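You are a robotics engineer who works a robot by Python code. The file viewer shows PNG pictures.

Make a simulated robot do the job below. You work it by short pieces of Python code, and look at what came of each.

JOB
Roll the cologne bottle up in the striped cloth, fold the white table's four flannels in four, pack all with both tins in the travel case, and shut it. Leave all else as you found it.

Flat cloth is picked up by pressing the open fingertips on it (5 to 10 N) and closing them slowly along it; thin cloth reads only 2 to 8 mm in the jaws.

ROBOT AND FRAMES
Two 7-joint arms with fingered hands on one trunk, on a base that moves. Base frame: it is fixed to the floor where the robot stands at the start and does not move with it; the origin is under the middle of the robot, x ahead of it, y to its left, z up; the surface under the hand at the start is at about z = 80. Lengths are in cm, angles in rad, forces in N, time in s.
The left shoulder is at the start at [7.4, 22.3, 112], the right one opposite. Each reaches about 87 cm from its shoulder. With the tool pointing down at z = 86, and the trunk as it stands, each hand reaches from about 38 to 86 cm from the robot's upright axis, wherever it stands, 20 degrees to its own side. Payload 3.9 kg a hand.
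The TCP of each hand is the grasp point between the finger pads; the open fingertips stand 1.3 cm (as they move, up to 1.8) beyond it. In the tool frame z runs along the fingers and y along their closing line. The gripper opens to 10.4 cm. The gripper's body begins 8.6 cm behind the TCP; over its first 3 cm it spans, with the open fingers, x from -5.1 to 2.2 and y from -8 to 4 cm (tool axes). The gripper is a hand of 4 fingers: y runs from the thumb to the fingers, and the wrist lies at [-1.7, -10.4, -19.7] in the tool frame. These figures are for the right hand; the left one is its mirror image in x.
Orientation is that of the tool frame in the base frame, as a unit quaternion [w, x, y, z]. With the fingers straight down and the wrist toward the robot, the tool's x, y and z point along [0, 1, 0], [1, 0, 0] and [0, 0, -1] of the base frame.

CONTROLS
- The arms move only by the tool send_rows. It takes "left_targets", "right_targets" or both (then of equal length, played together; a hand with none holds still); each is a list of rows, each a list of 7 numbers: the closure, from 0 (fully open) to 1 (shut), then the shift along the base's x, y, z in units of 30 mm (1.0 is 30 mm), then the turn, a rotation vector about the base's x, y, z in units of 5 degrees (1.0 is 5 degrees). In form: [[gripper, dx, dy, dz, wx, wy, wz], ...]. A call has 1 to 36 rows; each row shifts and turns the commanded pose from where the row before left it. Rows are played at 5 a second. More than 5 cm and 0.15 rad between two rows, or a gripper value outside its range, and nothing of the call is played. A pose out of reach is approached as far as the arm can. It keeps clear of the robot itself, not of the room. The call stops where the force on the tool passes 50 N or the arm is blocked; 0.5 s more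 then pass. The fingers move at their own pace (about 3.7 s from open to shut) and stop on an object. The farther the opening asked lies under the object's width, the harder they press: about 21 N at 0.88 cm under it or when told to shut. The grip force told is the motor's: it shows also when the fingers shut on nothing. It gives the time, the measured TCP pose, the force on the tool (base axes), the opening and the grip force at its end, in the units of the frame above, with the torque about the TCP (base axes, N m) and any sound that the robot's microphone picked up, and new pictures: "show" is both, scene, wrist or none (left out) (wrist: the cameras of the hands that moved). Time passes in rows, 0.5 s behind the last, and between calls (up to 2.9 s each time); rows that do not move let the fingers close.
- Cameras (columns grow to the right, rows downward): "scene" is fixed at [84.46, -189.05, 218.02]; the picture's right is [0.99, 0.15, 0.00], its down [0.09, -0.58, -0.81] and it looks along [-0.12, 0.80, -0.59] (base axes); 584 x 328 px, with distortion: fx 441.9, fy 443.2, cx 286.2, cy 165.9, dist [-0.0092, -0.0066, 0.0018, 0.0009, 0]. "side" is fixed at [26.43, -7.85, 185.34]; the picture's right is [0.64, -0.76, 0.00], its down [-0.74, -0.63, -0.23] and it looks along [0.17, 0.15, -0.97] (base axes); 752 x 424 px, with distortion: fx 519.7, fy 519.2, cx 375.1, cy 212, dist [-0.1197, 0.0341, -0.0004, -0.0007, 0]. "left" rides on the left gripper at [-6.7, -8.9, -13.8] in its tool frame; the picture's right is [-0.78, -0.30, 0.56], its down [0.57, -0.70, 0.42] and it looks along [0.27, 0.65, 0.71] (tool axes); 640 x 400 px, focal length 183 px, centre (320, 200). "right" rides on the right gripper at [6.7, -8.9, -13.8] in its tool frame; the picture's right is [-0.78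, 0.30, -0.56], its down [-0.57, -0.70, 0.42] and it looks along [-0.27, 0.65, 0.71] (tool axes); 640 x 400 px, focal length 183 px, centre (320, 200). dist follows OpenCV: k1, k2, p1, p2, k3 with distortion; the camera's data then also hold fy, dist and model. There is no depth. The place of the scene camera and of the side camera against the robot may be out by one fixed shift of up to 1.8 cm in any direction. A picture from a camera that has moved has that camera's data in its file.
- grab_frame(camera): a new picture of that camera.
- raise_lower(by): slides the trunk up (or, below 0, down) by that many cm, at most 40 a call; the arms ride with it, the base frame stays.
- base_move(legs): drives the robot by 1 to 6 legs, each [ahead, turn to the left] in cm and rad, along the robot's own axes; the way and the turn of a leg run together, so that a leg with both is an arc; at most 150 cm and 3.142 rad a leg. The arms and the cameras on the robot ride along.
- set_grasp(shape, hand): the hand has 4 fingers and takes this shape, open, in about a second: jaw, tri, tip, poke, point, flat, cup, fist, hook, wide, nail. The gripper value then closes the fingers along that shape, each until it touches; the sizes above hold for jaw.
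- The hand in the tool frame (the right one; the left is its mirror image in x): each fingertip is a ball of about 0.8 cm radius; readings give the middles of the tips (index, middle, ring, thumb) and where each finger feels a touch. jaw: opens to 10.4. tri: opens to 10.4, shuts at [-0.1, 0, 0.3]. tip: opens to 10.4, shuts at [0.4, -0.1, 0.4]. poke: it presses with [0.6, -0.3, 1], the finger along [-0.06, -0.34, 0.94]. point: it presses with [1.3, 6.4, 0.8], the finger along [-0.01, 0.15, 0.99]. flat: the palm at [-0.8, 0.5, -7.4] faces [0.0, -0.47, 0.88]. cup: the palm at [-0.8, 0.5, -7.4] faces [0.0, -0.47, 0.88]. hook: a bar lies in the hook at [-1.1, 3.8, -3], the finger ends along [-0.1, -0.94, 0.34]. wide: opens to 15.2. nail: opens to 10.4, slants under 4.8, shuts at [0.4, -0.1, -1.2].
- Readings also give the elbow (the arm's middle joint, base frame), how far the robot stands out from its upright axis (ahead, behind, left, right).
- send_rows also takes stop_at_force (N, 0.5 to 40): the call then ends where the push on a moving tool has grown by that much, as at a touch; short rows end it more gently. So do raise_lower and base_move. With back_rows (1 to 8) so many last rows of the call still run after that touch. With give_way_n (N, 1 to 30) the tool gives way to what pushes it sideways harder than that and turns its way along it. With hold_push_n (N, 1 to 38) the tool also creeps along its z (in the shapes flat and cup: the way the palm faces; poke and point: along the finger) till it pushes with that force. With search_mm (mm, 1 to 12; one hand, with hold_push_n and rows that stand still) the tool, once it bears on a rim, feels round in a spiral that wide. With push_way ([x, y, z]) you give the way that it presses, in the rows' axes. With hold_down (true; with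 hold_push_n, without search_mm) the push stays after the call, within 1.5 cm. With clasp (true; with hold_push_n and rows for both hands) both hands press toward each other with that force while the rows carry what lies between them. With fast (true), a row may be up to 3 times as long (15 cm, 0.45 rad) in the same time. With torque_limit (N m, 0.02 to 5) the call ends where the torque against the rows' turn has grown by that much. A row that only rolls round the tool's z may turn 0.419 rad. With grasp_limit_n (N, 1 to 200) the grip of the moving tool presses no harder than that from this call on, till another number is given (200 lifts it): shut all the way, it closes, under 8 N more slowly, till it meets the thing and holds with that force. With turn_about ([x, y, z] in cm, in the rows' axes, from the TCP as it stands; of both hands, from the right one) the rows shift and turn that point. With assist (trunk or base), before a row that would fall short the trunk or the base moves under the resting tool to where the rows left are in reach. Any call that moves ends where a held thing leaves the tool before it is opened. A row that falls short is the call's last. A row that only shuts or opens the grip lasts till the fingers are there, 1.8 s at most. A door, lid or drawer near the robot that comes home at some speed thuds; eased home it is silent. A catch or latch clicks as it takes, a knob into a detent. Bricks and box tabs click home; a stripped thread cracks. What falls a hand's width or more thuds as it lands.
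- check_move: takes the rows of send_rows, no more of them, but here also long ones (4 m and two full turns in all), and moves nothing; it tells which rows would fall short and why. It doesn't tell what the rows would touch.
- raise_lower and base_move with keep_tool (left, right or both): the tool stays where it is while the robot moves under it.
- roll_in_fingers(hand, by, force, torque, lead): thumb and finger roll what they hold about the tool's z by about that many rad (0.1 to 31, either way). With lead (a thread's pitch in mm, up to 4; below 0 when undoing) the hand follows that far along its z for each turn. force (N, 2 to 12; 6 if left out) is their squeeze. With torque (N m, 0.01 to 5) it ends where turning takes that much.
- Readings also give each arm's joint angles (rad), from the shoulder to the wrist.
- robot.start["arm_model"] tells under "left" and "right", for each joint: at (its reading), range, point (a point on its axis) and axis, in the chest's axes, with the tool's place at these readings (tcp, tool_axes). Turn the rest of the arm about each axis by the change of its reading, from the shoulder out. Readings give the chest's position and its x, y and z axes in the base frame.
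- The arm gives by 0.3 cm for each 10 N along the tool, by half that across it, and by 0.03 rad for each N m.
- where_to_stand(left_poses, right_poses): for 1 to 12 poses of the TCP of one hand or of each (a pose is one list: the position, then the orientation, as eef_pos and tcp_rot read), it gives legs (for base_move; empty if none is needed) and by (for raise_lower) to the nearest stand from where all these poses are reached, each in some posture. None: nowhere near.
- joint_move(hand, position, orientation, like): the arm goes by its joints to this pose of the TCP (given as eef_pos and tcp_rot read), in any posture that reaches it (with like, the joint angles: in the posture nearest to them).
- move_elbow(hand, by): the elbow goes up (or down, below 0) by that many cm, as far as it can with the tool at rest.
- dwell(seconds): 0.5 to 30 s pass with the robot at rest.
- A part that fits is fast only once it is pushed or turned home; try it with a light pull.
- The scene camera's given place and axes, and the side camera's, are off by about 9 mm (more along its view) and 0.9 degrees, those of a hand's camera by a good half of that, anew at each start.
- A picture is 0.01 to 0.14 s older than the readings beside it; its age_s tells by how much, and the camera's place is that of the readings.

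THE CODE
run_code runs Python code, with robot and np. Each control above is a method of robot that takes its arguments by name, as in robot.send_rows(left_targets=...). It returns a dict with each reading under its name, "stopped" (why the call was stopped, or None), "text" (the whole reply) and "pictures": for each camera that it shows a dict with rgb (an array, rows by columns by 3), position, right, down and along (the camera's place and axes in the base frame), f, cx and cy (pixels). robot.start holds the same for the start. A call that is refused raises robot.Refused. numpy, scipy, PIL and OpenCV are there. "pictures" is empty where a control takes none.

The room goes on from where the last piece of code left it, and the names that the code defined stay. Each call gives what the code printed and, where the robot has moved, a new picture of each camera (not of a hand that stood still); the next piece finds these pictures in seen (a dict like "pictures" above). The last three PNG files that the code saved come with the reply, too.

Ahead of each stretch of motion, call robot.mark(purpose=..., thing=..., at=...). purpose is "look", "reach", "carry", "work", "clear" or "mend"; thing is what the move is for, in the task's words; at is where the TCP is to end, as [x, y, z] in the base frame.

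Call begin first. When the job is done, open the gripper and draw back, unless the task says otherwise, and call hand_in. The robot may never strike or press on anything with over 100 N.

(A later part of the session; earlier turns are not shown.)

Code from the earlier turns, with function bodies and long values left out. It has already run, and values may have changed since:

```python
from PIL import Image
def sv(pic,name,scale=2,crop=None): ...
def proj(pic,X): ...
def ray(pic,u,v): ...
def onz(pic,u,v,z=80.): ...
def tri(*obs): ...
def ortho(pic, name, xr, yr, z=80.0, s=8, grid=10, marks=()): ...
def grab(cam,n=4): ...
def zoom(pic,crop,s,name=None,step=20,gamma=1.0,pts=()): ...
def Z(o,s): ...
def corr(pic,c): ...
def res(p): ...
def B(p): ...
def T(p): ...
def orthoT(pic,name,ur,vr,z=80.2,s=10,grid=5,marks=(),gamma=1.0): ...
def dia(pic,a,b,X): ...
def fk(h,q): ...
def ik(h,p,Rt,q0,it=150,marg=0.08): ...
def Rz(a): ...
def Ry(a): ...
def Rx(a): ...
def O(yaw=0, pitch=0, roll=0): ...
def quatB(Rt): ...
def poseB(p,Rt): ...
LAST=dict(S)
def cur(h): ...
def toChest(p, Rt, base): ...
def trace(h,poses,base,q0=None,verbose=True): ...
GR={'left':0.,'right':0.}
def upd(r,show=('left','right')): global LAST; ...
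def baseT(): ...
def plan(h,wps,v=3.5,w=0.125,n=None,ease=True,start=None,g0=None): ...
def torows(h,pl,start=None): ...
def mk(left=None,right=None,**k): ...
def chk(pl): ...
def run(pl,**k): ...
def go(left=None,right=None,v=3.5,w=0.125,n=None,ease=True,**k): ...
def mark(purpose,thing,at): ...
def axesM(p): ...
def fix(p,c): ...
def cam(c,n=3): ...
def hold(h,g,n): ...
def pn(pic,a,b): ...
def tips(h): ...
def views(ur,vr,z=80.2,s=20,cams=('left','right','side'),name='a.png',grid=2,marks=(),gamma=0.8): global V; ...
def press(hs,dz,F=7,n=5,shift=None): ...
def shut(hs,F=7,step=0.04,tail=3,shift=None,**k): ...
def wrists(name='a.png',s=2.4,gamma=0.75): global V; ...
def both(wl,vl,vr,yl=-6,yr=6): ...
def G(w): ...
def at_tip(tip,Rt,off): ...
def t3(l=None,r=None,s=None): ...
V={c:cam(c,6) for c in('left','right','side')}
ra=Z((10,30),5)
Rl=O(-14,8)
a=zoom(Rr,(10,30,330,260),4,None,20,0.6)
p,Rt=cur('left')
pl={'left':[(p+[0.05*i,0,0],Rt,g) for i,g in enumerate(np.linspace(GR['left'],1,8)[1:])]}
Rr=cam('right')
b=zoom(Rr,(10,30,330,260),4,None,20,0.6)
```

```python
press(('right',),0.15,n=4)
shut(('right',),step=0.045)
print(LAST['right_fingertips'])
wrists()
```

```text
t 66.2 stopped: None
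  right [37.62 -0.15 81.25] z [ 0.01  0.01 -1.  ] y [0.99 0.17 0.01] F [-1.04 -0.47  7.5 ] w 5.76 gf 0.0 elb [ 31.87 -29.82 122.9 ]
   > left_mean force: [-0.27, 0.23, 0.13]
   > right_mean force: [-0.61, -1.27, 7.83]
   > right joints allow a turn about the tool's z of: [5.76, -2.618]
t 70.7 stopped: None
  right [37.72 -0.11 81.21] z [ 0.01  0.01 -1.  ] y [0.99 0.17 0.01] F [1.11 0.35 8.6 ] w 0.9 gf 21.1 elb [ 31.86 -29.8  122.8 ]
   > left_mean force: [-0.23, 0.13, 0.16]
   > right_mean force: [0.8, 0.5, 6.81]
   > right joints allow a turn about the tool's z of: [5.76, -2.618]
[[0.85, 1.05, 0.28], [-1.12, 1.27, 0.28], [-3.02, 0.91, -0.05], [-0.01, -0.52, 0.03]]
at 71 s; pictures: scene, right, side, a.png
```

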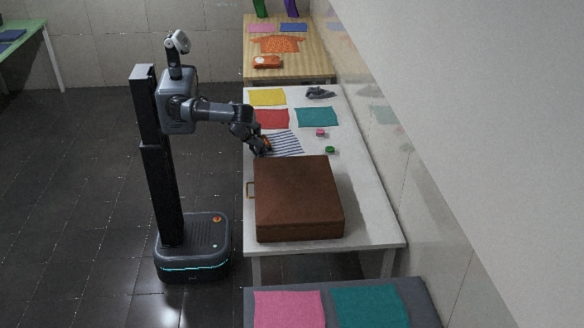

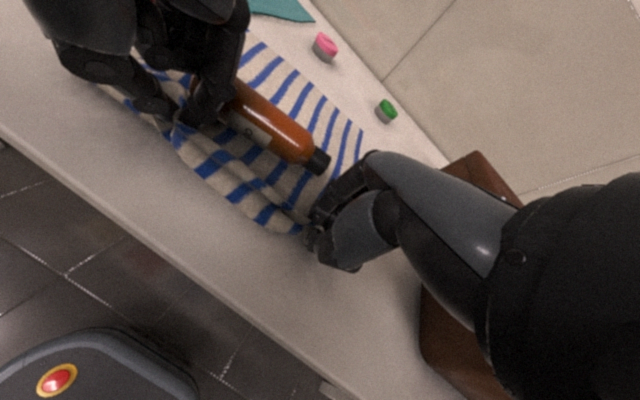

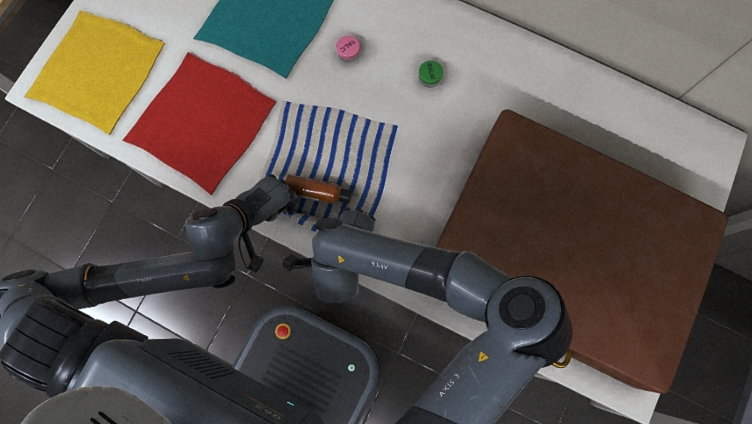

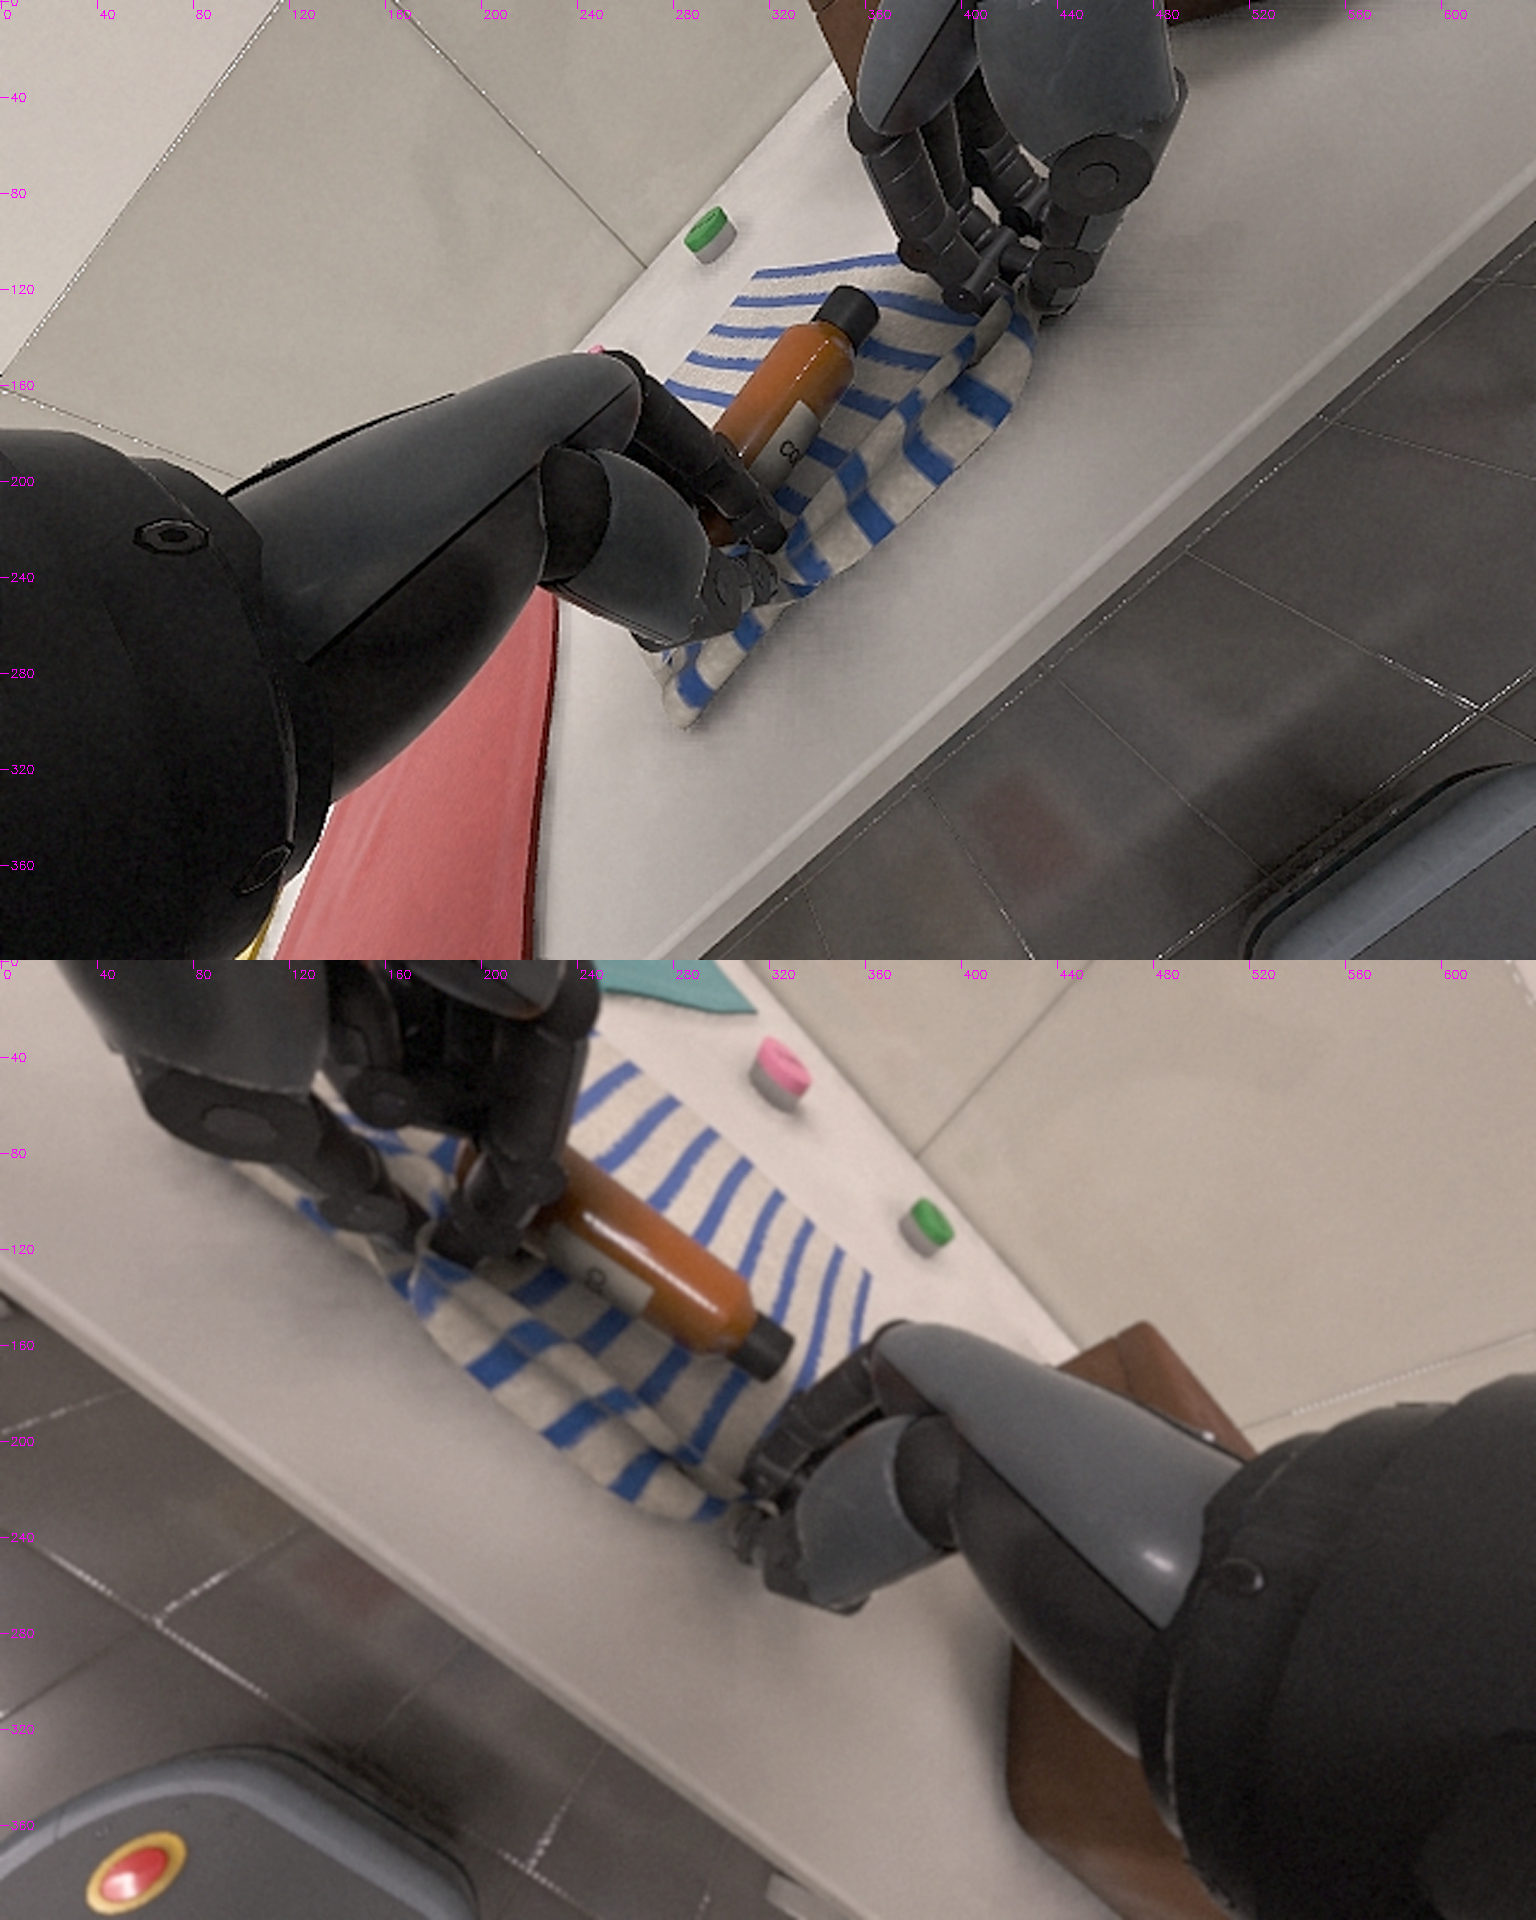

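```python
Sd=cam('side');orthoT(Sd,'b.png',(30,70),(-8,30),82.2,22,2,(),0.7)
mark('work','striped cloth',(41,15,88))
pl=mk(left=[((36.5,14.6,84.5),O(-12,4),1),((37.8,14.6,87.3),O(-8,-4),1),((40.5,15.0,88.3),O(-4,-12),1)],
      right=[((38.4,0,83.5),O(12,-2),1),((40.3,0.2,85.4),O(15,-7),1),((43,0.6,86.0),O(19,-14),1)],v=1.0,w=0.08)
r=chk(pl)
if 'every row' in r['text']:
    run(pl);wrists()
    Sd=cam('side');orthoT(Sd,'c.png',(30,70),(-8,30),82.2,22,2,(),0.7)
```

```text
11 rows: every row is in reach
left fingertips at the last pose, as now bent (base frame): [[36.3, 23.3, 88.1], [36.6, 25.2, 93.9], [36.3, 27.1, 94.7], [35.4, 24.3, 88.4]]
right fingertips at the last pose, as now bent (base frame): [[41.9, 11.6, 85.0], [43.0, 10.1, 85.0], [43.9, 8.4, 85.4], [41.1, 10.2, 85.7]]
t 73.4 stopped: None
  left [40.51 15.01 88.28] z [-0.21  0.01 -0.98] y [ 0.98 -0.07 -0.21] F [-0.37  0.19  0.2 ] w 0.51 gf 20.8 elb [10.86 40.4  98.4 ]
  right [42.85  0.56 85.58] z [-0.24 -0.08 -0.97] y [ 0.91  0.32 -0.25] F [-0.24 -0.15 -0.1 ] w 0.51 gf 21.2 elb [ 31.28 -30.37 126.21]
   > left joints allow a turn about the tool's z of: [3.84, -0.524]
   > right joints allow a turn about the tool's z of: [0.524, -0.524]
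at 73 s; pictures: scene, right, left, side, b.png, a.png, c.png
```

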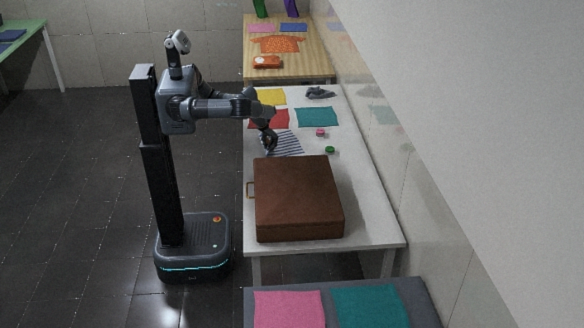

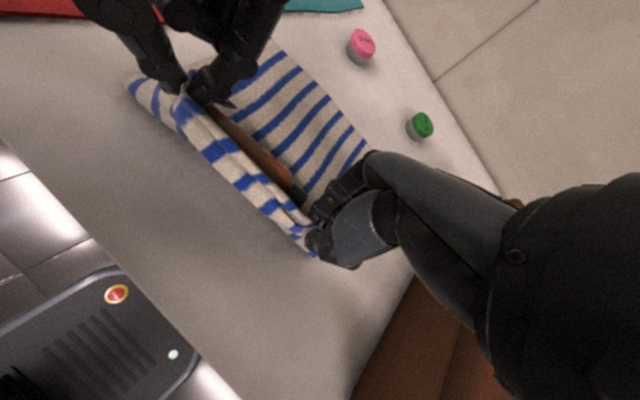

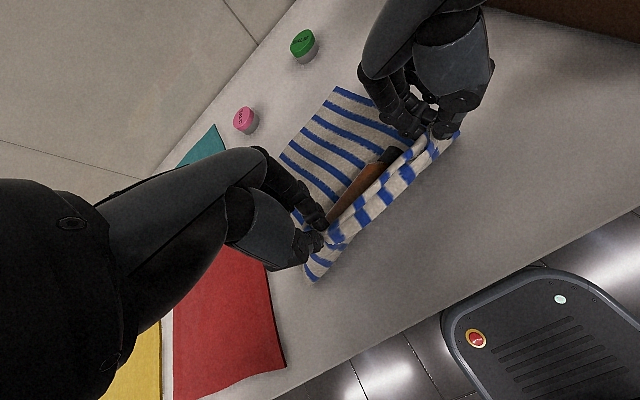

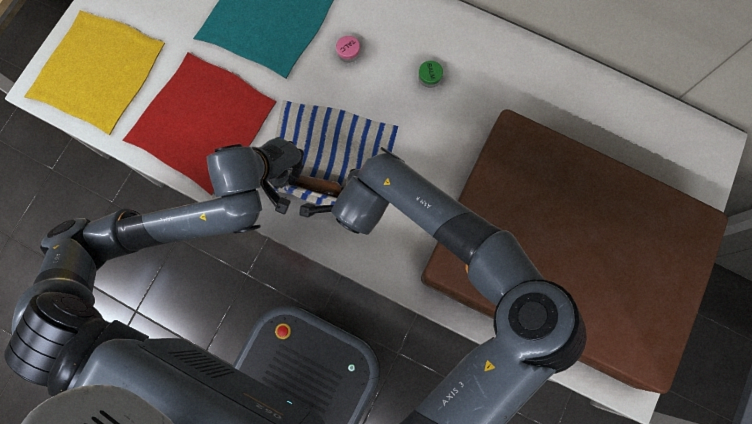

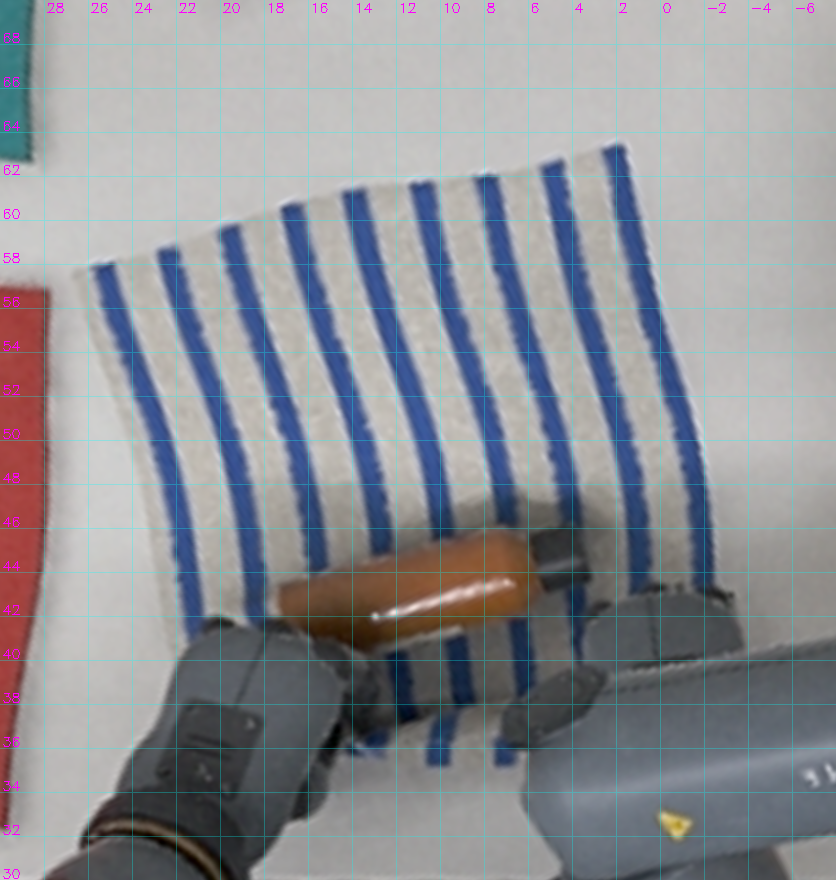

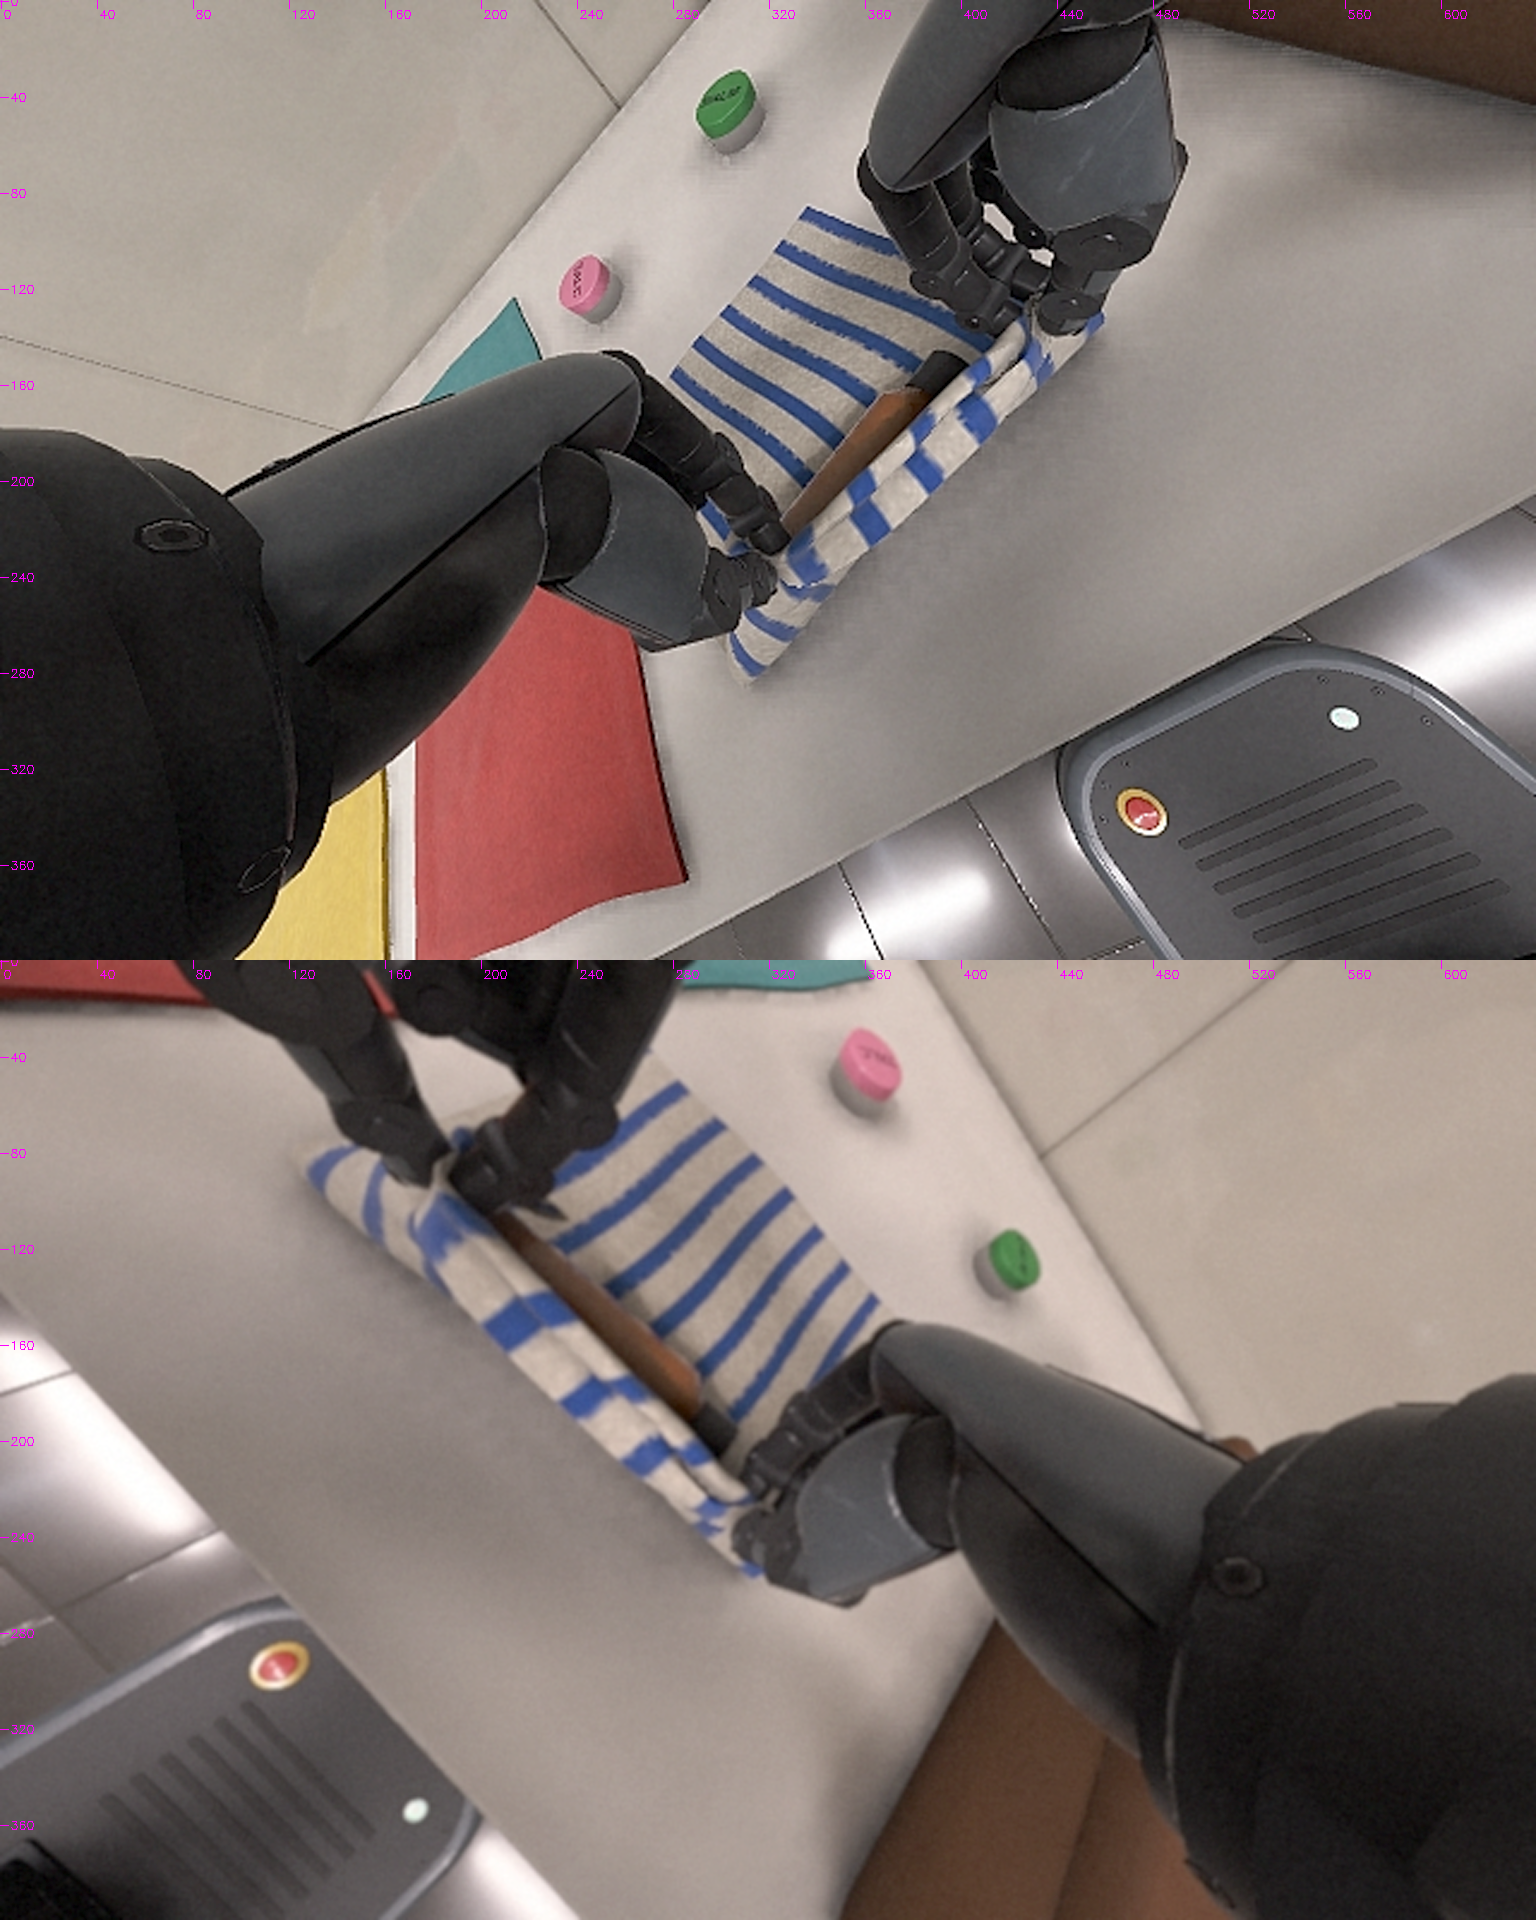

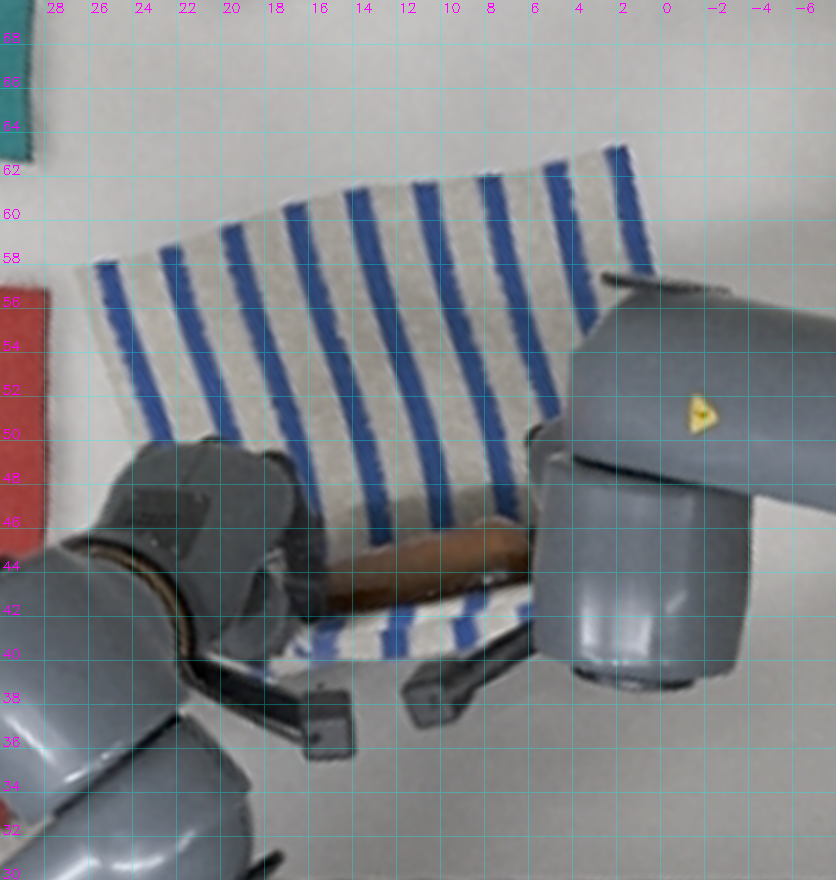

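```python
mark('work','striped cloth',(48.4,16.8,82.4))
pl=mk(left=[((44.5,15.8,87.3),O(0,-19),1),((47.4,16.5,85.2),O(2,-24),1),((48.4,16.8,82.5),O(2,-26),1)],
      right=[((46.5,1.2,85.8),O(22,-19),1),((49.4,1.8,84.7),O(24,-24),1),((50.9,2.1,82.8),O(24,-26),1)],v=1.0,w=0.08)
r=chk(pl)
if 'every row' in r['text']:
    run(pl);wrists()
    Sd=cam('side');orthoT(Sd,'c.png',(30,70),(-8,30),82.2,22,2,(),0.7)
```

```text
14 rows: every row is in reach
left fingertips at the last pose, as now bent (base frame): [[43.5, 26.9, 82.2], [45.1, 29.2, 87.8], [44.7, 31.0, 88.5], [42.6, 27.8, 82.7]]
right fingertips at the last pose, as now bent (base frame): [[49.2, 14.9, 82.0], [50.4, 13.5, 82.1], [51.3, 11.8, 82.6], [48.6, 13.5, 83.0]]
t 76.7 stopped: None
  left [48.44 16.79 82.5 ] z [-0.43 -0.01 -0.9 ] y [ 0.9   0.03 -0.43] F [ 0.96  1.01 -0.1 ] w 0.51 gf 21.0 elb [17.78 36.28 99.1 ]
  right [50.88  2.1  82.85] z [-0.39 -0.18 -0.9 ] y [ 0.82  0.37 -0.43] F [-0.41 -0.42  1.2 ] w 0.51 gf 20.8 elb [ 32.82 -24.99 119.8 ]
   > left joints allow a turn about the tool's z of: [2.094, -0.175]
   > right joints allow a turn about the tool's z of: [0.524, -0.175]
at 77 s; pictures: scene, right, left, side, a.png, c.png
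```

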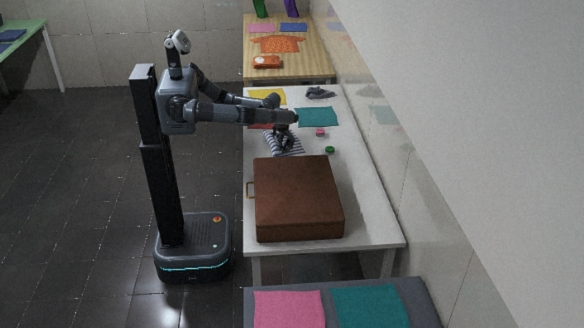

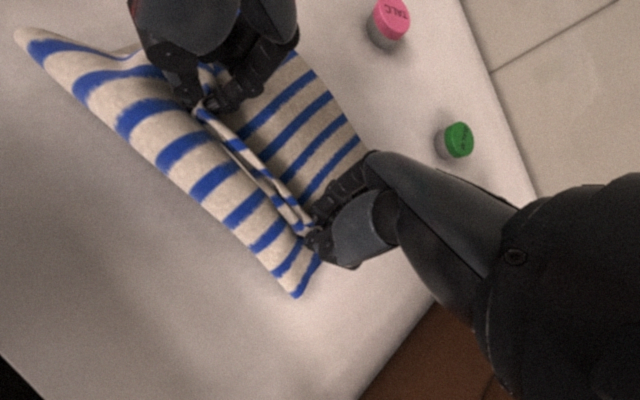

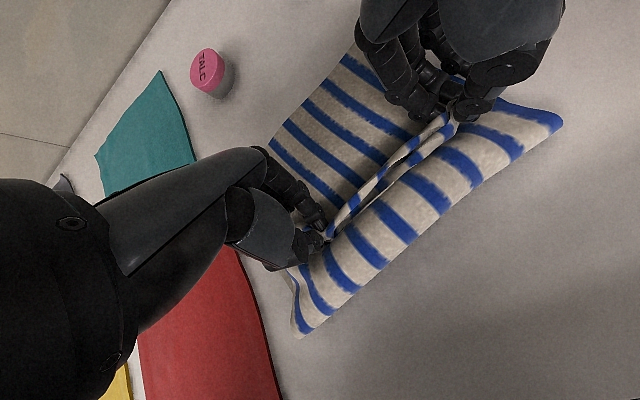

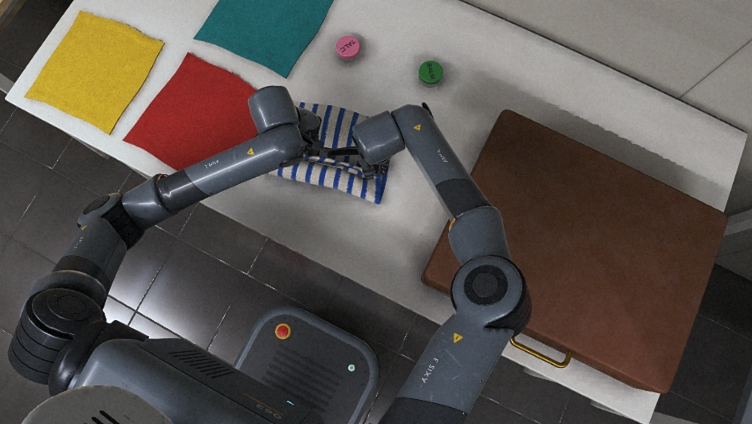

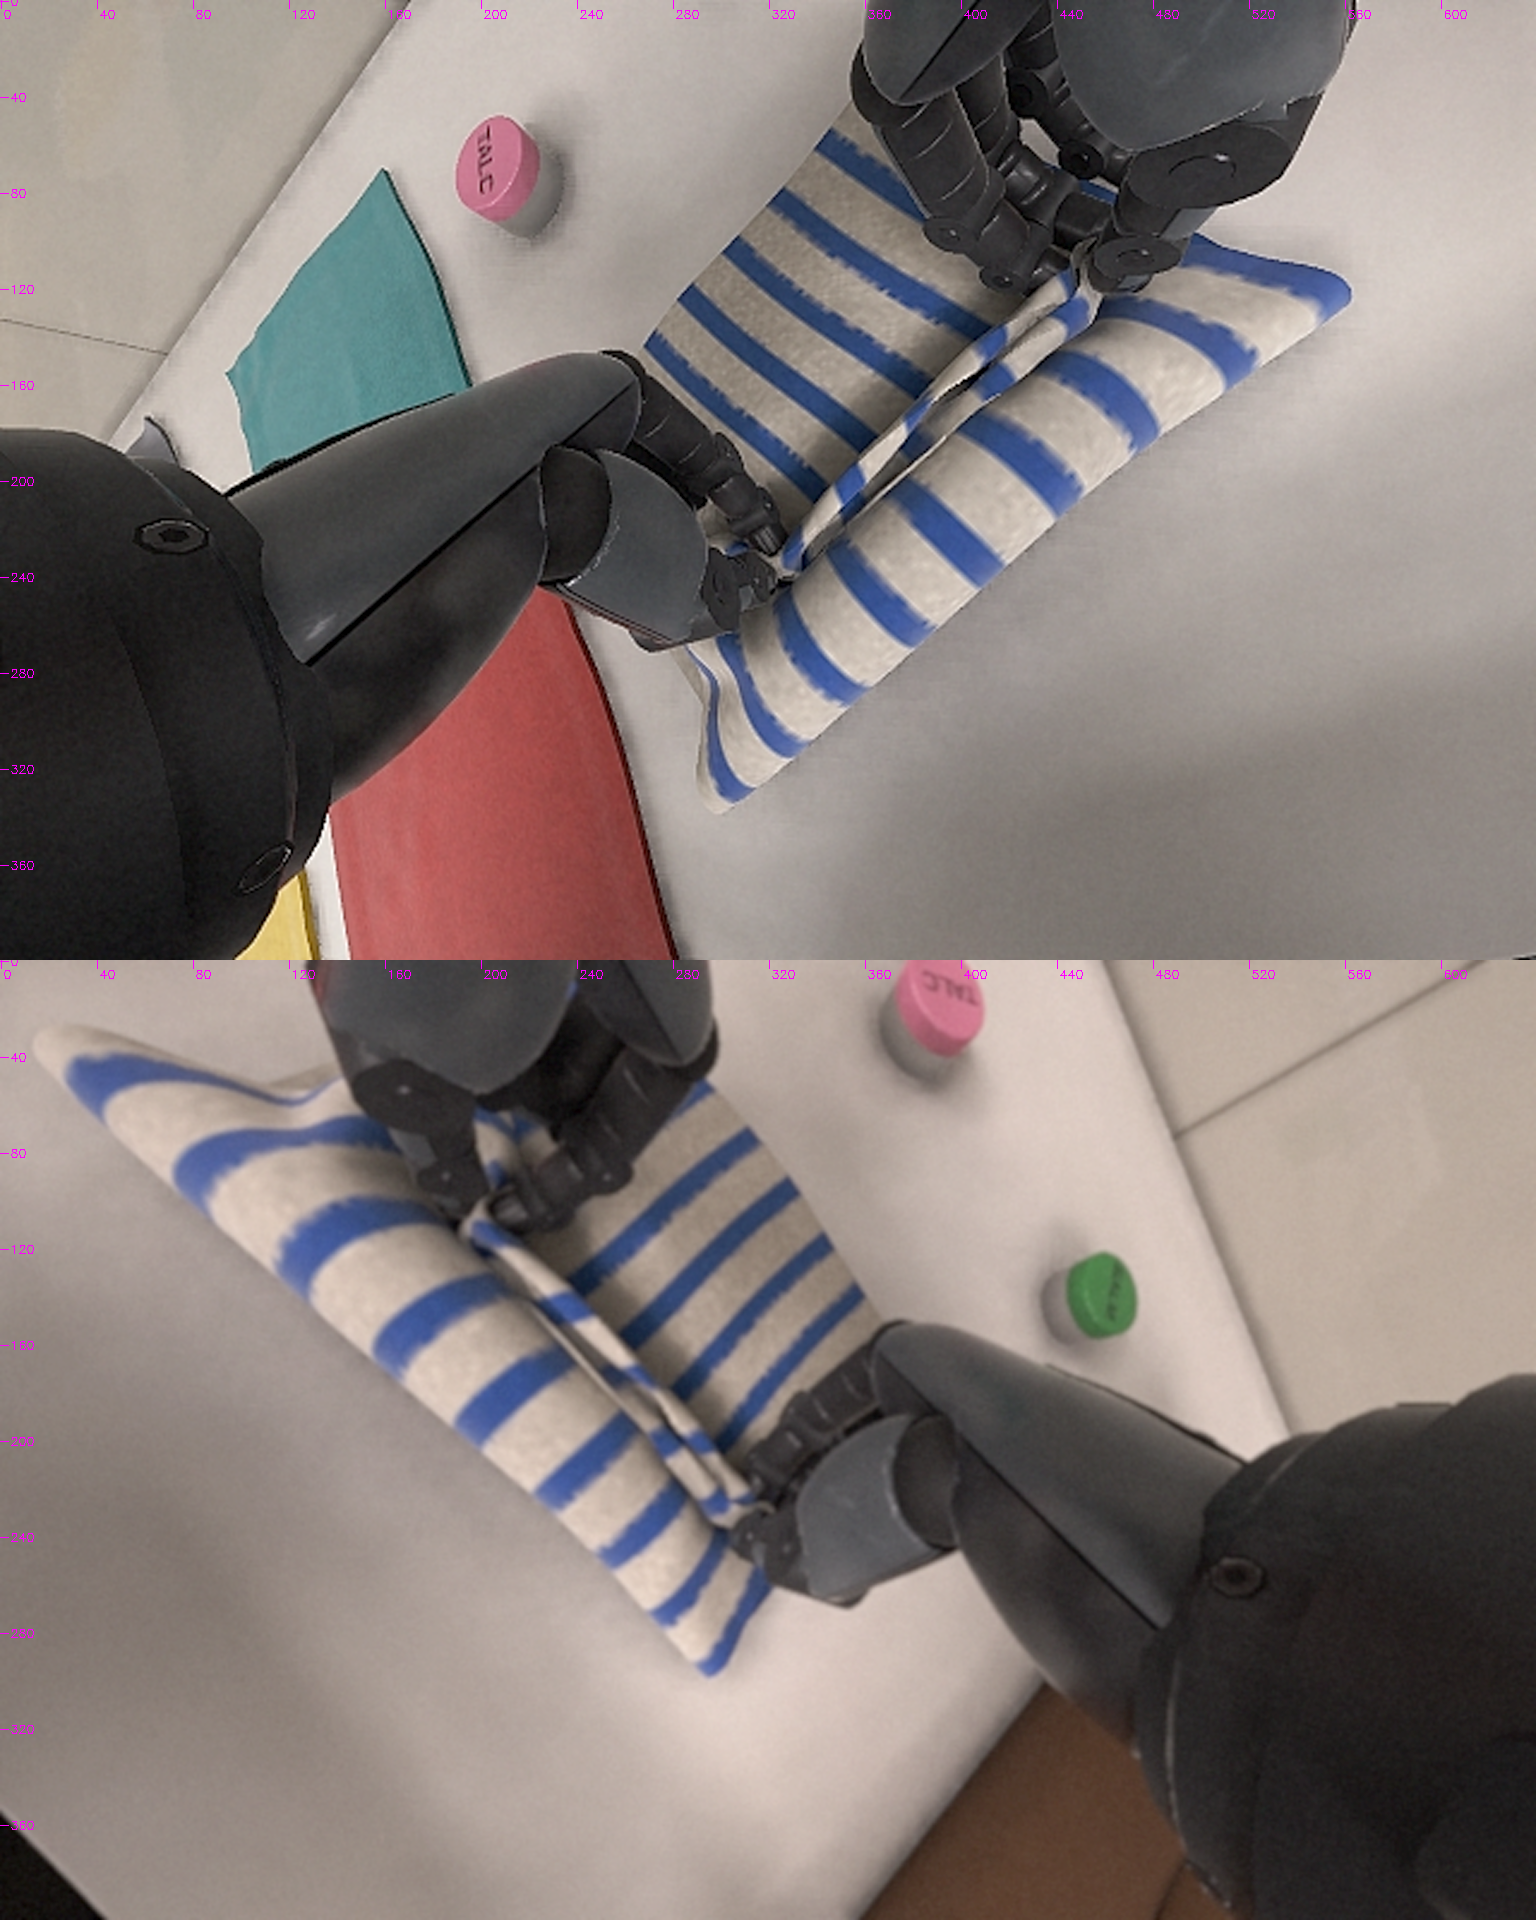

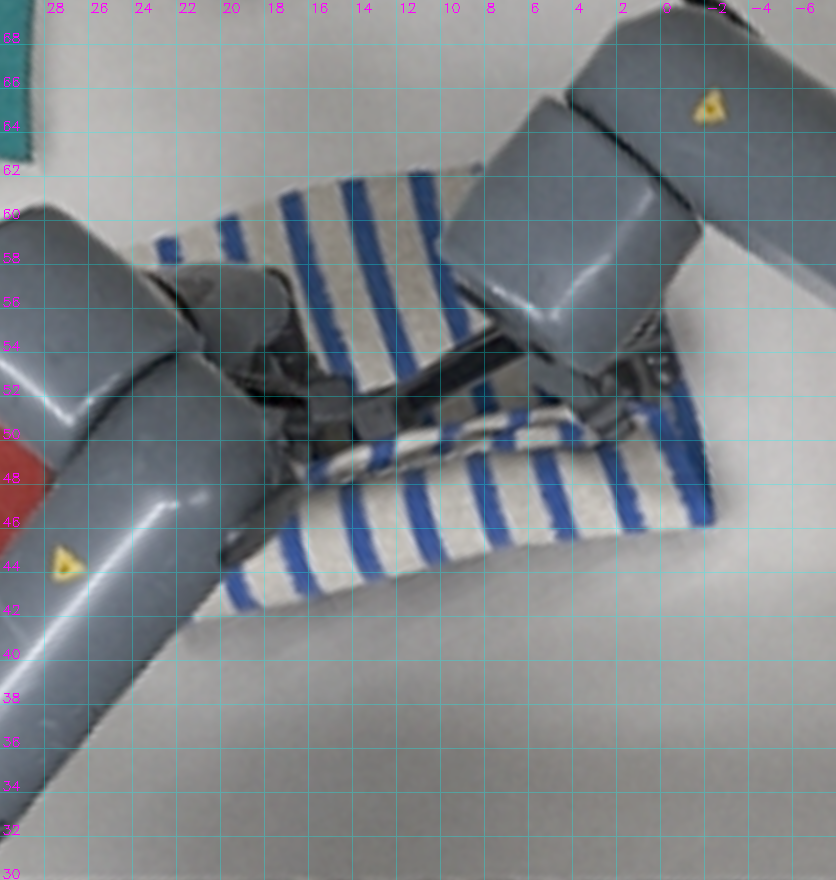

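```python
mark('clear','striped cloth',(54,22,89))
a=np.array([np.cos(np.radians(13)),np.sin(np.radians(13)),0]);b=np.array([-a[1],a[0],0]);up=np.array([0,0,1.])
pL,RL=cur('left');pR,RR_=cur('right')
pl=mk(left=[(pL+0.6*a+0.1*b-0.3*up,O(0,-26),0.88),(pL+1.6*a+0.3*b-0.2*up,O(-2,-26),0.76),(pL+3.2*a+1.0*b+2*up,O(-5,-22),0.72),(pL+4*a+3*b+6*up,O(-8,-15),0.7)],
      right=[(pR+0.6*a-0.1*b-0.3*up,O(26,-26),0.88),(pR+1.6*a-0.3*b-0.2*up,O(27,-26),0.76),(pR+3.2*a-0.8*b+2*up,O(27,-22),0.72),(pR+3.5*a-1.0*b+6*up,O(25,-12),0.65)],v=1.2,w=0.08)
run(pl);wrists()
Sd=cam('side');orthoT(Sd,'c.png',(30,70),(-8,30),82.2,22,2,(),0.7)
```

```text
t 79.8 stopped: None
  left [51.68 20.59 88.5 ] z [-0.26  0.04 -0.96] y [ 0.96 -0.13 -0.27] F [0.14 0.17 0.  ] w 2.94 gf 0.1 elb [ 17.53  39.51 101.39]
  right [54.6   1.91 88.8 ] z [-0.19 -0.09 -0.98] y [ 0.89  0.41 -0.22] F [-0.12 -0.07 -0.2 ] w 3.62 gf 0.0 elb [ 32.21 -27.91 124.2 ]
   > left joints allow a turn about the tool's z of: [2.269, -0.873]
   > right joints allow a turn about the tool's z of: [1.745, -0.175]
at 80 s; pictures: scene, right, left, side, a.png, c.png
```

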